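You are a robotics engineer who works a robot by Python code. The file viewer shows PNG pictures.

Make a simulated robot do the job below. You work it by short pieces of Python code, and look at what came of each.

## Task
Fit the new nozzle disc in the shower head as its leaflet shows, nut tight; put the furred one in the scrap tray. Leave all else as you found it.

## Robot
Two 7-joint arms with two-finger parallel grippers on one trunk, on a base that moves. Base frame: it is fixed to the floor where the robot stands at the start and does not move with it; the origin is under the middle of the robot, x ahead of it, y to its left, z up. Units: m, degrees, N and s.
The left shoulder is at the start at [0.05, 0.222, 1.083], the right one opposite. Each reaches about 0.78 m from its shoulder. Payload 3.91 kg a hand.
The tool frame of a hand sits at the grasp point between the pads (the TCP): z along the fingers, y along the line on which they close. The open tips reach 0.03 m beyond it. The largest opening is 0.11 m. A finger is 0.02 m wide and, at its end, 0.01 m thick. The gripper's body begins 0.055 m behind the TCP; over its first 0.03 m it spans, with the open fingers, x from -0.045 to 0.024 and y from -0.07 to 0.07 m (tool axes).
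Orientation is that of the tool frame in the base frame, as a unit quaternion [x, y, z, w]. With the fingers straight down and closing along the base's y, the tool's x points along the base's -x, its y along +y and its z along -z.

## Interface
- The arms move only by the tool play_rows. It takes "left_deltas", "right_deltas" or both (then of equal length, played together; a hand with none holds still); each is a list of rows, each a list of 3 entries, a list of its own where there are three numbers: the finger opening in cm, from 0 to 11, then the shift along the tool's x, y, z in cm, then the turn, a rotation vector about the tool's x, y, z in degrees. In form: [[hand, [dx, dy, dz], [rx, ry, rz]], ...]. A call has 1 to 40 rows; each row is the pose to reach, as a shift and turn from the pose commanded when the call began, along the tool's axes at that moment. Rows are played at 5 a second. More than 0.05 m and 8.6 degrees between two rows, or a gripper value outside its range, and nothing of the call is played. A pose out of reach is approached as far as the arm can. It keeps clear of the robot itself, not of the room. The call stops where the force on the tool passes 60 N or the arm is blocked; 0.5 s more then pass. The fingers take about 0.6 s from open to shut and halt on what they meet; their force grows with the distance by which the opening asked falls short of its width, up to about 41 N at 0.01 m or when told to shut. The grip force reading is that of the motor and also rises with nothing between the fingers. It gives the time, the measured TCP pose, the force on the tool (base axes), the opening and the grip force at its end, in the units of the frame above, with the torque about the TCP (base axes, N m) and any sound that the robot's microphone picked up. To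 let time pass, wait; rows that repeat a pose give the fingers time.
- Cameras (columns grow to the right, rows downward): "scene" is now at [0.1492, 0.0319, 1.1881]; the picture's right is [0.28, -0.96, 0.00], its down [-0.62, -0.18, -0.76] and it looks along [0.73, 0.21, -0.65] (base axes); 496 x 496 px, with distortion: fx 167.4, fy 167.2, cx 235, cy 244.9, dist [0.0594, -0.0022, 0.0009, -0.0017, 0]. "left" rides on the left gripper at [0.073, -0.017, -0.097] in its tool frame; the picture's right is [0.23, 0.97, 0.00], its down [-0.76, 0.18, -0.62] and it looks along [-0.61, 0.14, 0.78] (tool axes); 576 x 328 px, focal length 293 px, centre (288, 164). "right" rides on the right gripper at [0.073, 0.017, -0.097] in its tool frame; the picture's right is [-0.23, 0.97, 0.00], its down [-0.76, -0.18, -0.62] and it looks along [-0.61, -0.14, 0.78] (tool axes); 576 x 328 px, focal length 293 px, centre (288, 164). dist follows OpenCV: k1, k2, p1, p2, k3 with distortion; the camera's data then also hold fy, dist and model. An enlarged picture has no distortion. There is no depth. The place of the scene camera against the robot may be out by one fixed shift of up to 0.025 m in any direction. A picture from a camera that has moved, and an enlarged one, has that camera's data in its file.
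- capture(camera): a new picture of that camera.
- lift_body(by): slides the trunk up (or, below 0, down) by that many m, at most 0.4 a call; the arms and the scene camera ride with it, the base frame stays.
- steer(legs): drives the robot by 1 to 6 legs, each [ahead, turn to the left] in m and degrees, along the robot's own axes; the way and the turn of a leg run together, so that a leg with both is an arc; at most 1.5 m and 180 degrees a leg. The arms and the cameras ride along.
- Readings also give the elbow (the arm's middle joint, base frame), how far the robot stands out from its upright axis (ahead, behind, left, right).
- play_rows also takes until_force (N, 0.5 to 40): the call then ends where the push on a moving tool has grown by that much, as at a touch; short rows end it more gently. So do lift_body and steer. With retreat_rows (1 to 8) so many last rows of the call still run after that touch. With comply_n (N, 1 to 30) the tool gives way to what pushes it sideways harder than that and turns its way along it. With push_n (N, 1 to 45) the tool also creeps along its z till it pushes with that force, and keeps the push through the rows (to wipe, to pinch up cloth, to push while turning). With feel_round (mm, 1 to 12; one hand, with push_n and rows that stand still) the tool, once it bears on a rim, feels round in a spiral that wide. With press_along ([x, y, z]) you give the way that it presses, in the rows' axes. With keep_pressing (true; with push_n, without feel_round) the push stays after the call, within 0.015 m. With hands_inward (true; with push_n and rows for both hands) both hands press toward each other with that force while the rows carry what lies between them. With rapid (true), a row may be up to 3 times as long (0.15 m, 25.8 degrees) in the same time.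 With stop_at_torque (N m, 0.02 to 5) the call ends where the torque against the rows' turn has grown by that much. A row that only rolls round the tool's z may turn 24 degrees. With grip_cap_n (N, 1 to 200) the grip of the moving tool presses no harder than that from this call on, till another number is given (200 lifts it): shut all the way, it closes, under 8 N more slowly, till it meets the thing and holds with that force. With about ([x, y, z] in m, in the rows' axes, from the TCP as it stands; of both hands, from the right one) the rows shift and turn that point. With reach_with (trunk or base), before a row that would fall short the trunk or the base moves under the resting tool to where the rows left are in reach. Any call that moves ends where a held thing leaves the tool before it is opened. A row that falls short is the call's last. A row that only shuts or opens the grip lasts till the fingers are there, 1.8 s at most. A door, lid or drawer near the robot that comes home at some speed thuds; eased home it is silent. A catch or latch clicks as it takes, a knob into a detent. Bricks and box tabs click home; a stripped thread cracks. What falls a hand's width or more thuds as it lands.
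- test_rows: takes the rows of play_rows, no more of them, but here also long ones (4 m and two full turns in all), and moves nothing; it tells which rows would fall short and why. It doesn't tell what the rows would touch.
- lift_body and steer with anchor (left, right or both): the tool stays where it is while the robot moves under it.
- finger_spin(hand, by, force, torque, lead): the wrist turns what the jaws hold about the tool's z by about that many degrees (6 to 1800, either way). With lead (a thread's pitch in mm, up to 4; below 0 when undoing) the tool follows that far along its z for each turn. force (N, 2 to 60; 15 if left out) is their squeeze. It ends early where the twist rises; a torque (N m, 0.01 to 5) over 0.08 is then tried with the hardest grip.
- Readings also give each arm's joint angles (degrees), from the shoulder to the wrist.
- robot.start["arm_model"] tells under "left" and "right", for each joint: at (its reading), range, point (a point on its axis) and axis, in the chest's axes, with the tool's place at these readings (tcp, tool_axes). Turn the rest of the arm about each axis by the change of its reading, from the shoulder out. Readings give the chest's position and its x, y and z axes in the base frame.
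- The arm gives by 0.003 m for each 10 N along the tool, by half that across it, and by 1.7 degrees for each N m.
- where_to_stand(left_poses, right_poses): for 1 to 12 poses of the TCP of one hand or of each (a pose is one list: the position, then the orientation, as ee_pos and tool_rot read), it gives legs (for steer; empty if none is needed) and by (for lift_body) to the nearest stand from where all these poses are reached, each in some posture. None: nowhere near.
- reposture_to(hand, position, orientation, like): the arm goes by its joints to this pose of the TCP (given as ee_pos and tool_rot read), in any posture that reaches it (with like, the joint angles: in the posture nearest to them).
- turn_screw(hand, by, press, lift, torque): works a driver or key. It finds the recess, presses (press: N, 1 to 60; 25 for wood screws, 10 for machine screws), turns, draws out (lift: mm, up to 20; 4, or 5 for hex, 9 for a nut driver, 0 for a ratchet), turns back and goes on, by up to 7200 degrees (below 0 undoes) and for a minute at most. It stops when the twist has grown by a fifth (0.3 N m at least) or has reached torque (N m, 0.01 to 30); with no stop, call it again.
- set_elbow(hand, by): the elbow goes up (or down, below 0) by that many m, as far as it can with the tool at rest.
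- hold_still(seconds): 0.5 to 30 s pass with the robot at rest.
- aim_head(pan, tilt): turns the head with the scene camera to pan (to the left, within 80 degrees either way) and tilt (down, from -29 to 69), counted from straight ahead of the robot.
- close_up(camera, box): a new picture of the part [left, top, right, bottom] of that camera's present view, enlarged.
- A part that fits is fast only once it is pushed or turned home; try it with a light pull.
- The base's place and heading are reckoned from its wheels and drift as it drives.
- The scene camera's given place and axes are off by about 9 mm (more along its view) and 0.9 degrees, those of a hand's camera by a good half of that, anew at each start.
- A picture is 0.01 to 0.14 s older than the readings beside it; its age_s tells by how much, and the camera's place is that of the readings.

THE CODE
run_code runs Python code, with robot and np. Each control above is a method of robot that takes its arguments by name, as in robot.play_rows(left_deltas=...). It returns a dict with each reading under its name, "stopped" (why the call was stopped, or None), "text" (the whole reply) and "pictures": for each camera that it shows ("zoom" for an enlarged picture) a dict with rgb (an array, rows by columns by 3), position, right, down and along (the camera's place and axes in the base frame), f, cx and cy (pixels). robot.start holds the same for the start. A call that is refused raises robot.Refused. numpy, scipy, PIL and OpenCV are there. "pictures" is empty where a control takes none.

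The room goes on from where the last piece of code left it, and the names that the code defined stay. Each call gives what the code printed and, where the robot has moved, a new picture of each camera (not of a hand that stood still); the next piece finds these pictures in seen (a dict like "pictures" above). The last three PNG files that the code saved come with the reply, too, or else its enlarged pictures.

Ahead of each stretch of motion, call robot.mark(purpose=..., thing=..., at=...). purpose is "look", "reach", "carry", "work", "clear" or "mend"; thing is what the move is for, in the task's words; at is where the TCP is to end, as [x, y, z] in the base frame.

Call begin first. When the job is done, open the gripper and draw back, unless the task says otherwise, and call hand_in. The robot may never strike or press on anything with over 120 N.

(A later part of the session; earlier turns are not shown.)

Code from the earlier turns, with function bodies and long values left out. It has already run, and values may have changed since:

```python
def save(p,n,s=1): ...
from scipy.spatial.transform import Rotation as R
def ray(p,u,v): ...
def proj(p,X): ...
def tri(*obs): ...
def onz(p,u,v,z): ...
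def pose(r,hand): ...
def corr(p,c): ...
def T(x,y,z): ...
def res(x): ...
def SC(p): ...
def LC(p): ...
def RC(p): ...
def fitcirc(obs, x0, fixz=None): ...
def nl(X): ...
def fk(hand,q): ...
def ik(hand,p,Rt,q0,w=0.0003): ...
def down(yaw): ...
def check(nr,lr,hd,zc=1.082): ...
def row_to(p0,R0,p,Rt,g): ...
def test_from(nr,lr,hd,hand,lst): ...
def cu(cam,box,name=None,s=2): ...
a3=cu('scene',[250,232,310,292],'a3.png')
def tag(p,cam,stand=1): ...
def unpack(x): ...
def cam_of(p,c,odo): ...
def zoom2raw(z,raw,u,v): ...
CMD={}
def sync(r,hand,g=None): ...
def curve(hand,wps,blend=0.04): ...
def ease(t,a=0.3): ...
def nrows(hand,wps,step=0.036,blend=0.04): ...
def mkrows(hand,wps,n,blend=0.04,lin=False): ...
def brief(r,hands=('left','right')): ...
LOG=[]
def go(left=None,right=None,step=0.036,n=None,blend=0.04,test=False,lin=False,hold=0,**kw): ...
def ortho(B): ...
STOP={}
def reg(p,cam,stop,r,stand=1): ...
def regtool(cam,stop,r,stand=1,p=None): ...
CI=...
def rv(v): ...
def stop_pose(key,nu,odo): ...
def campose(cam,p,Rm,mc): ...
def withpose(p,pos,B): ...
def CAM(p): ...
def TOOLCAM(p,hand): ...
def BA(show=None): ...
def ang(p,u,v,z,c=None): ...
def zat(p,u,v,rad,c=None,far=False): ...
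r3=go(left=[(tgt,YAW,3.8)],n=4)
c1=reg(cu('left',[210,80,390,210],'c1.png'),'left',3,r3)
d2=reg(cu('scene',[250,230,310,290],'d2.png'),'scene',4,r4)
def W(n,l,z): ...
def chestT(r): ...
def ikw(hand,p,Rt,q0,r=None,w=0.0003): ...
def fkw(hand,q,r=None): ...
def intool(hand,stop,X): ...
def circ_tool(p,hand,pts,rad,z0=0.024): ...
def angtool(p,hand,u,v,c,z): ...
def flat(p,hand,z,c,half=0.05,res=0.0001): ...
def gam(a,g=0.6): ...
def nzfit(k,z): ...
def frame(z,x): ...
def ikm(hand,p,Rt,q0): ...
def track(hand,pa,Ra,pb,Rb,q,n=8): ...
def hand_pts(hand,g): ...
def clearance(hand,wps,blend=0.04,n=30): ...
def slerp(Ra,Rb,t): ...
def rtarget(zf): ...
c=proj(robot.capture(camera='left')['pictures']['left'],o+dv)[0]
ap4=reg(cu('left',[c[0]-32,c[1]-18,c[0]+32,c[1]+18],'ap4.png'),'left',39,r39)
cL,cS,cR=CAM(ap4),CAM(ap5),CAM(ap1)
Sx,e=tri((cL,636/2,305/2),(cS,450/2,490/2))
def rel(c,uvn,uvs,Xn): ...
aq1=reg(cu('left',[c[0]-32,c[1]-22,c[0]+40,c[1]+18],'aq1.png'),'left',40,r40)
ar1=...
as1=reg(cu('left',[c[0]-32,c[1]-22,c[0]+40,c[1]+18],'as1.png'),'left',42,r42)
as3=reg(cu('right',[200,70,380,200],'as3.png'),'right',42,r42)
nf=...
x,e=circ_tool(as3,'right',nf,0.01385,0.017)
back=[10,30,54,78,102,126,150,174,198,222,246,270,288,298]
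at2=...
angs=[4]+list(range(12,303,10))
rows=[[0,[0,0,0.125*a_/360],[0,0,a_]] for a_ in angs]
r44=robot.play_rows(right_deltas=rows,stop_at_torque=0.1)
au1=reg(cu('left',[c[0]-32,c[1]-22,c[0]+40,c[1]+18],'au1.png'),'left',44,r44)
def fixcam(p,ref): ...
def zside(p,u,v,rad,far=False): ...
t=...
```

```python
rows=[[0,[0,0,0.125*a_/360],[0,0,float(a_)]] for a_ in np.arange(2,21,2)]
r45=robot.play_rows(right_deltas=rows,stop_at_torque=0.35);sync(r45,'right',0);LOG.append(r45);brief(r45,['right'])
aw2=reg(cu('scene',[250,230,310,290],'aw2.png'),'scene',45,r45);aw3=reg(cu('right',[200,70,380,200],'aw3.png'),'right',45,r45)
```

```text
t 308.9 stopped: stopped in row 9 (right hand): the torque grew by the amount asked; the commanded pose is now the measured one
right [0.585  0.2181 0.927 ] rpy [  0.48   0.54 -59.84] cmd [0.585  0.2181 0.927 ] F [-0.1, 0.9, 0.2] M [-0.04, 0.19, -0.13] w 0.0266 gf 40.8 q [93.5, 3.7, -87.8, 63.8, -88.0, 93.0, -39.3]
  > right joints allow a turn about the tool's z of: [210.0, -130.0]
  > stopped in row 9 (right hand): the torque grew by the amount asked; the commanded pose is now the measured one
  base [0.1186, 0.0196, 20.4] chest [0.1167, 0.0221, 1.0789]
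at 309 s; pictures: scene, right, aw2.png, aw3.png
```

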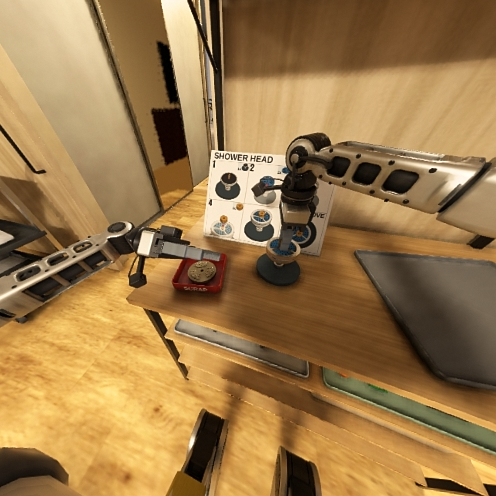

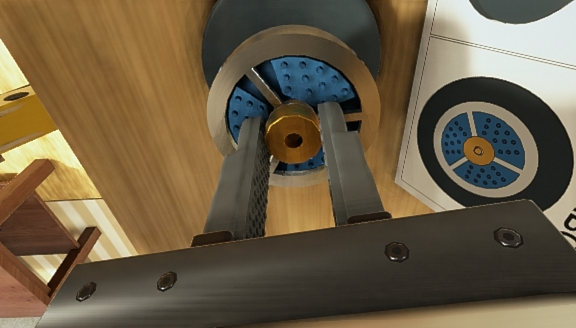

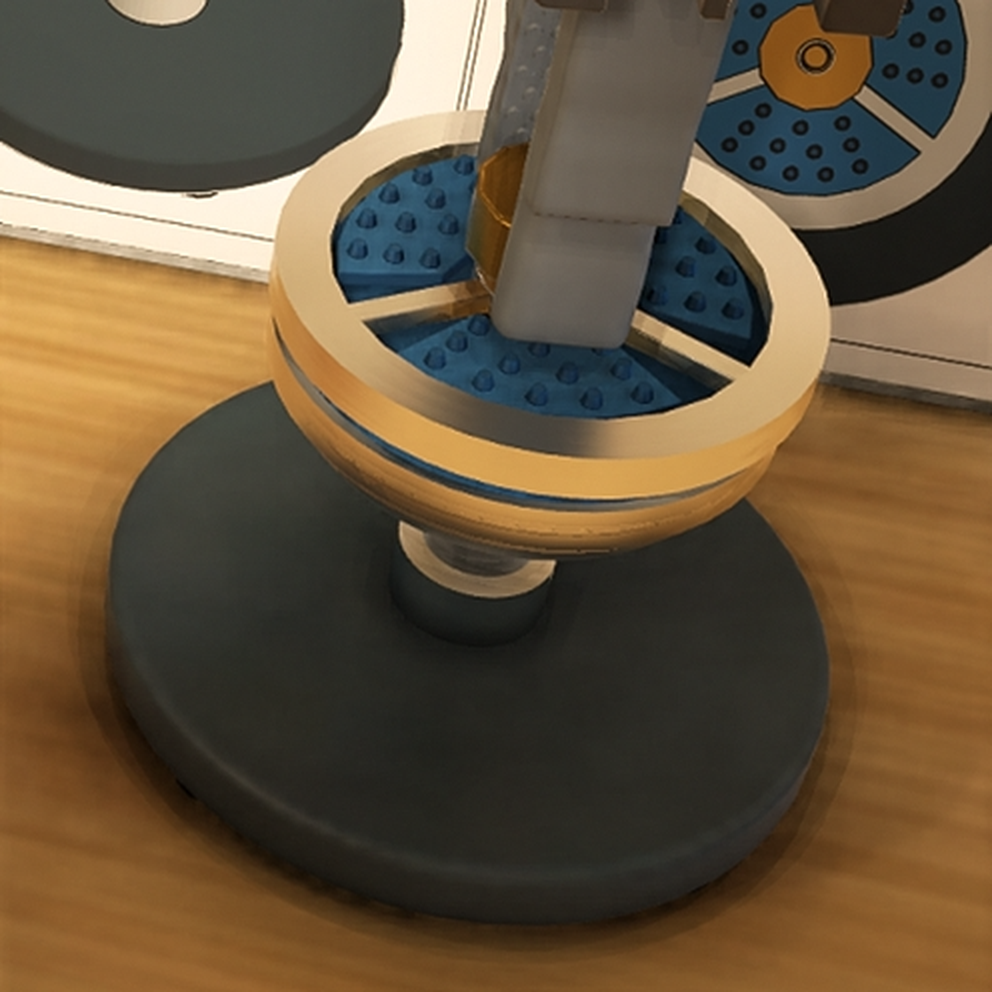

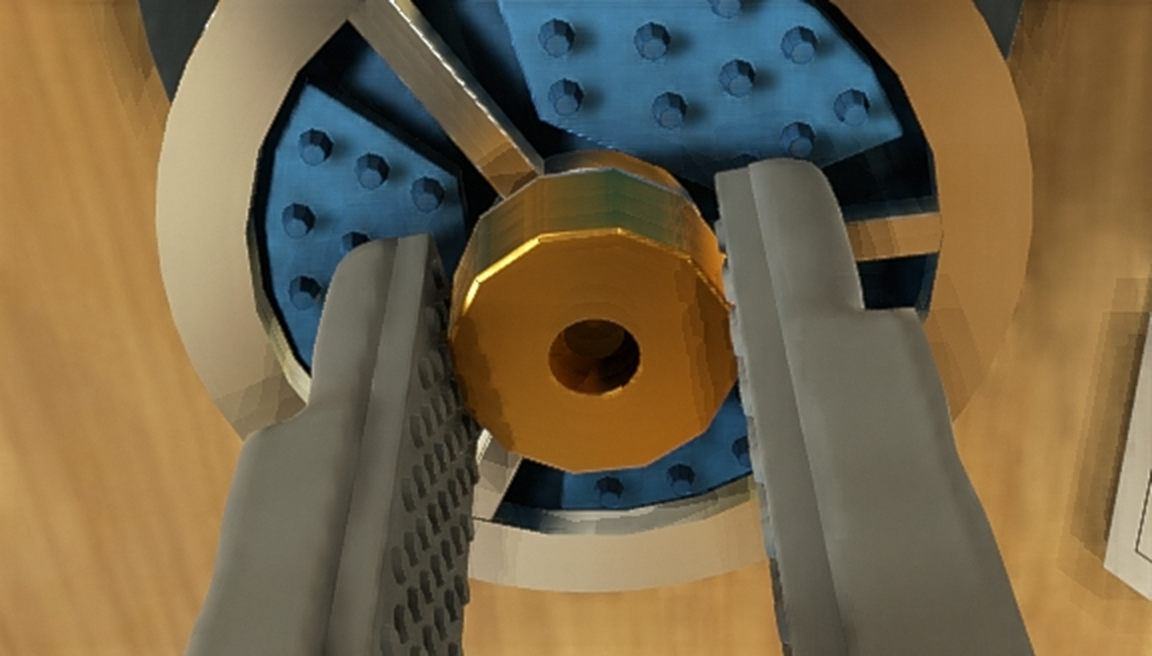

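```python
def vert(p,hand,pts,r_):
    x,e=circ_tool(p,hand,pts,0.01385,0.018);a_=np.array([angtool(p,hand,u,v,x,x[2]) for u,v in pts])
    yaw=(pose(r_,hand)[1]*R.from_quat([0,1,0,0]).inv()).as_euler('xyz',degrees=True)[2]
    return (np.degrees(np.angle(np.mean(np.exp(12j*np.radians(a_+yaw)))))/12)%30,x
print('start',vert(c1,'left',CI['nutc'][1][1],r3))
print('now',vert(aw3,'right',[(449,342),(476,278),(538,236),(616,229),(688,256),(731,306),(707,432),(647,466),(575,472),(506,451)],r45))
print(r45['text'])
```

```text
start (np.float64(23.435864234646413), array([-0.001 , -0.0005,  0.0206]))
now (np.float64(9.911083036693304), array([0.0005, 0.0002, 0.0165]))
time_s: 308.9
left_ee_pos: [0.3907, 0.3293, 0.944]
left_tool_rot: [0.147, 0.691, -0.59, 0.39]
left_ft_force: [0.0, -0.4, 0.4]
left_moment: [0.03, 0.02, 0.0]
left_grip_width: 0.1001
left_grasp_force: 0.1
left_joint angles: [7.0, 58.3, -12.0, 108.2, 146.4, -67.4, -38.8]
left_elbow: [0.0334, 0.4939, 0.9226]
right_ee_pos: [0.585, 0.2181, 0.927]
right_tool_rot: [0.499, 0.867, 0.006, -0.002]
right_ft_force: [-0.1, 0.9, 0.2]
right_moment: [-0.04, 0.19, -0.13]
right_grip_width: 0.0266
right_grasp_force: 40.8
right_joint angles: [93.5, 3.7, -87.8, 63.8, -88.0, 93.0, -39.3]
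right_elbow: [0.5161, -0.0627, 1.0992]
right joints allow a turn about the tool's z of: [210.0, -130.0]
trunk travel left (down, up): [-0.321, 0.161]
robot x, y, heading: [0.1186, 0.0196, 20.4]
stands out: [0.568, 0.293, 0.545, 0.293]
chest position: [0.1167, 0.0221, 1.0789]
chest axes: [[0.9366, 0.3504, 0.0], [-0.3504, 0.9366, -0.0001], [0.0, 0.0001, 1.0]]
head pan, tilt: [16.3, 40.2]
stopped in row 9 (right hand): the torque grew by the amount asked; the commanded pose is now the measured one
at 309 s; pictures: none, as the robot has not moved
```

```python
p0,R0_,_=CMD['right']
end=W(0.50,-0.20,1.0)
robot.mark(purpose='clear',thing='nut',at=list(map(float,end)))
r=robot.play_rows(right_deltas=[[3.4,[0,0,0],[0,0,0]],[4.4,[0,0,0],[0,0,0]],[4.8,[0,0,-0.1],[0,0,0]],[5,[0,0,-1.0],[0,0,0]],[5.5,[0,0,-2.6],[0,0,0]]])
sync(r,'right',5.5);brief(r,['right'])
wr=[(W(0.61,-0.02,0.99),R0_,7),(end,down(-30),11)]
print(clearance('right',wr))
if not r['stopped'] and 'every row' in go(right=wr,test=True):
    r46=go(right=wr)
    ax1=reg(cu('scene',[250,232,310,292],'ax1.png'),'scene',46,r46);ax2=cu('scene',[150,140,400,340],'ax2.png');ax3=cu('left',[365,85,465,185],'ax3.png')
```

```text
t 310.7 stopped: None
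right [0.586  0.216  0.9553] rpy [  0.48   0.54 -59.84] cmd [0.586  0.216  0.9553] F [0.3, 0.5, -0.3] M [0.0, 0.02, -0.03] w 0.0547 gf 0.1 q [96.1, 3.6, -86.3, 63.2, -86.4, 95.6, -39.7]
  > right joints allow a turn about the tool's z of: [210.0, -130.0]
  base [0.1187, 0.0196, 20.4] chest [0.1167, 0.022, 1.0789]
{'ring': np.float64(0.038), 'stud': np.float64(0.034), 'base': np.float64(0.1185), 'scrap': np.float64(0.1652), 'table': np.float64(0.1315), 'leaflet': np.float64(0.106)}
10 every row is in reach
t 312.9 stopped: None
right [ 0.5382 -0.0078  0.9977] rpy [  0.22   0.06 -29.55] cmd [ 0.5384 -0.0094  1.    ] F [-0.9, -0.1, -0.3] M [0.02, 0.01, 0.0] w 0.1088 gf 0.1 q [97.5, 47.2, -77.2, 113.6, -77.8, 104.4, -61.3]
  > right joints allow a turn about the tool's z of: [240.0, -110.0]
  base [0.1187, 0.0197, 20.4] chest [0.1167, 0.0219, 1.0789]
at 313 s; pictures: scene, right, ax1.png, ax2.png, ax3.png
```

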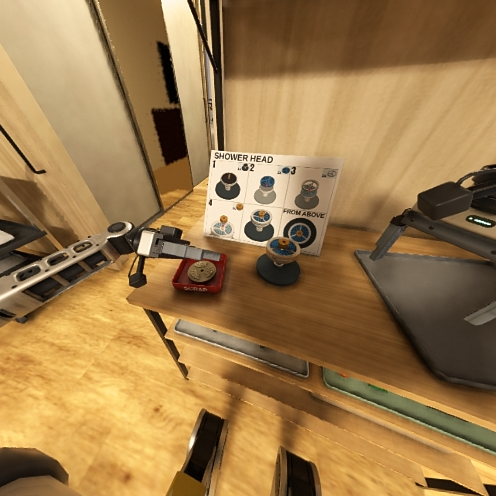

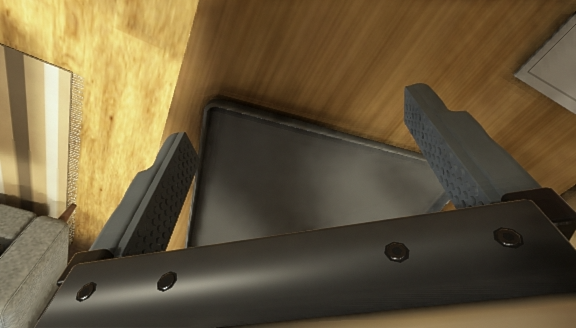

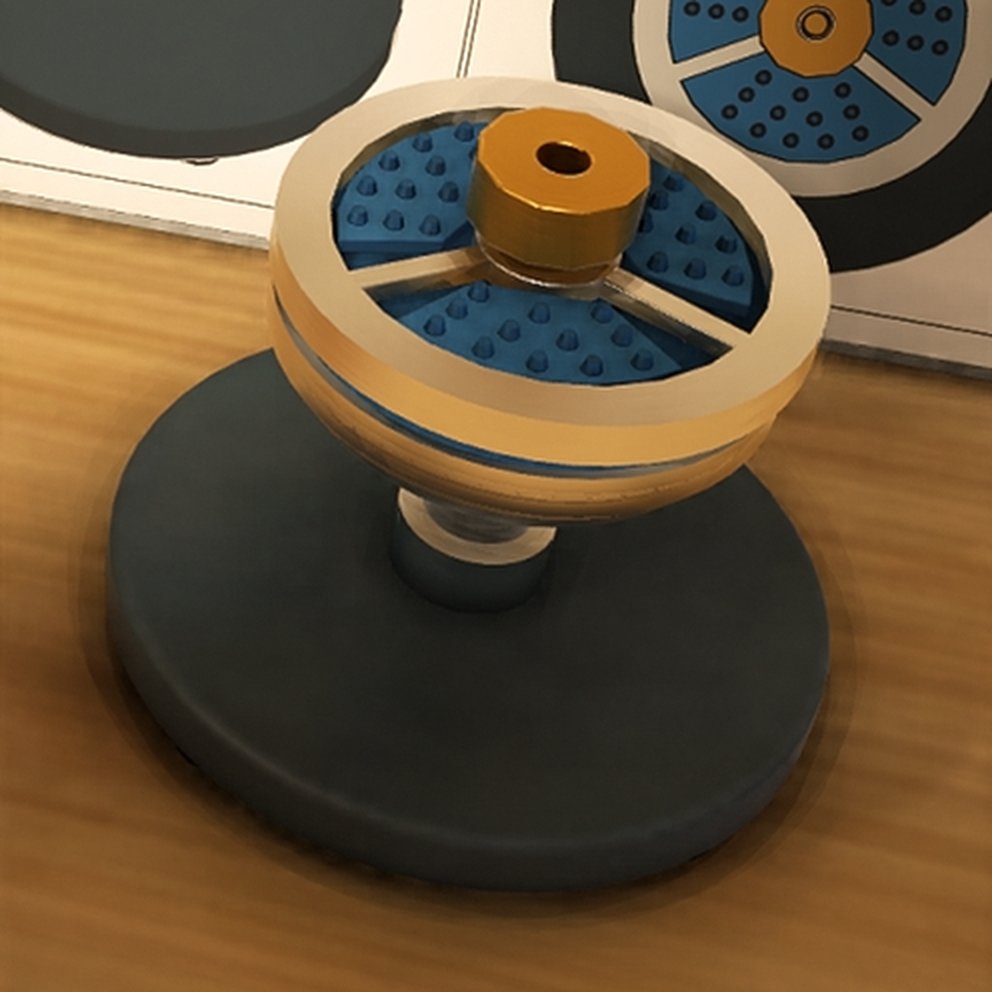

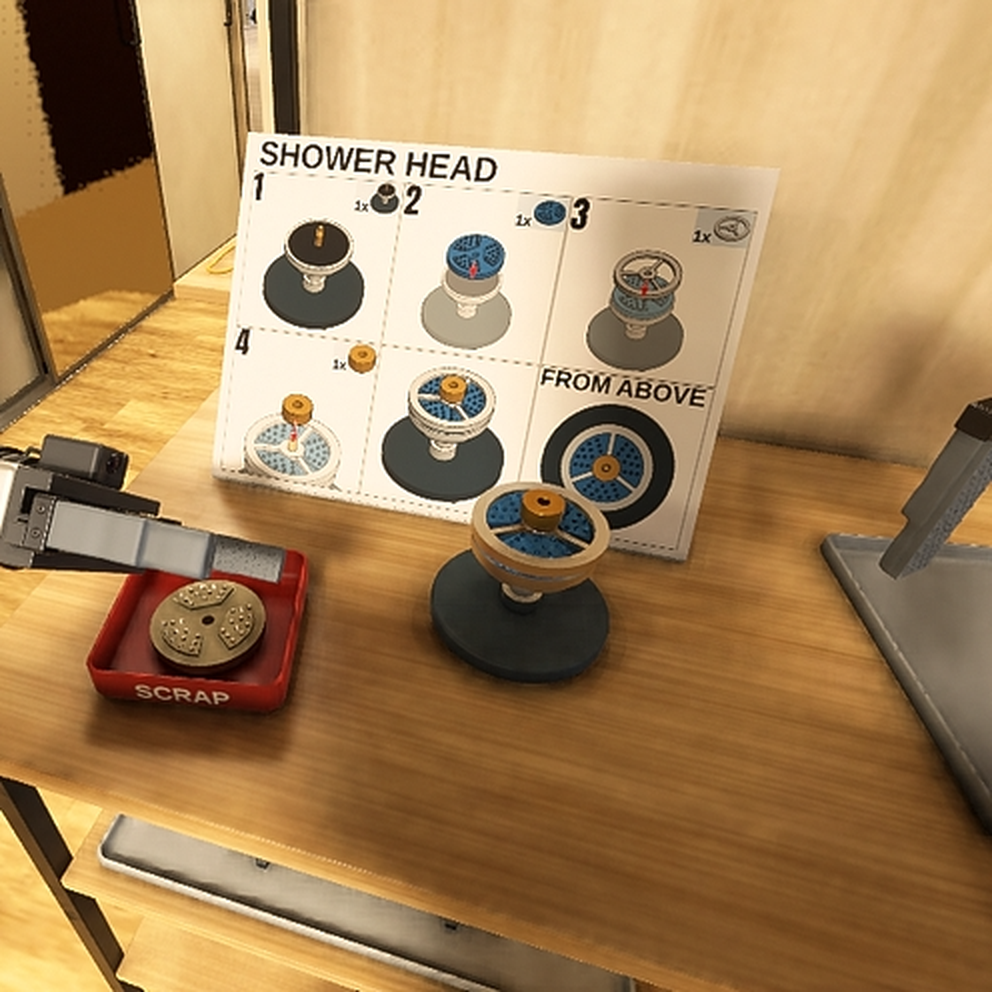

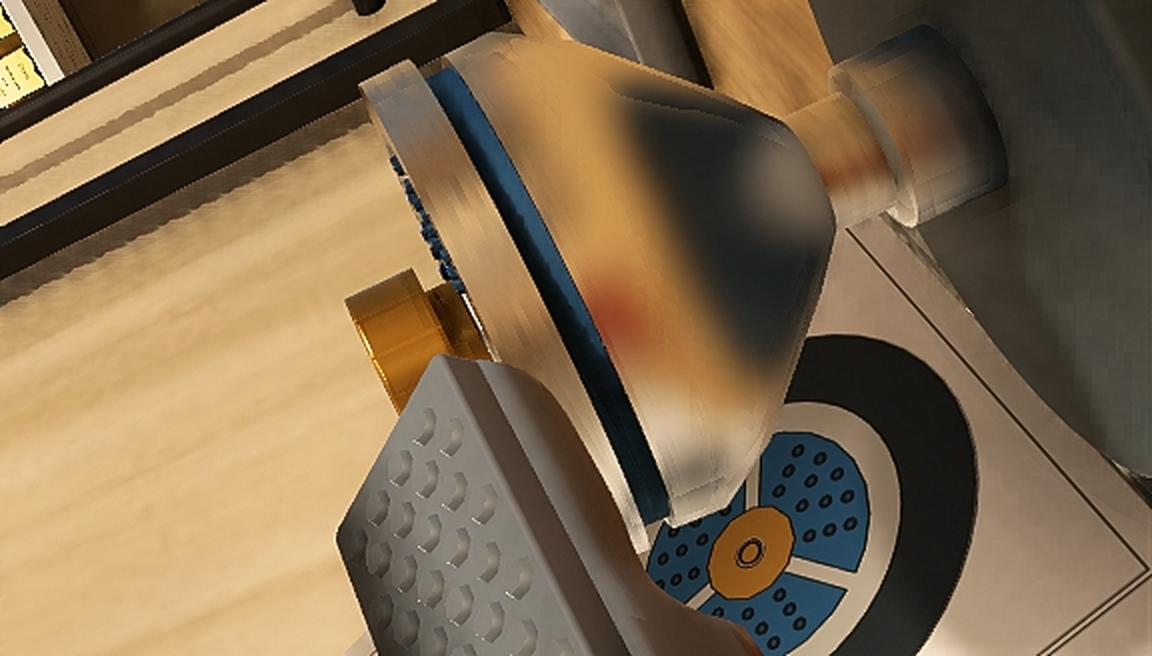

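Request:
hand_in()

```text
Handed in.
```

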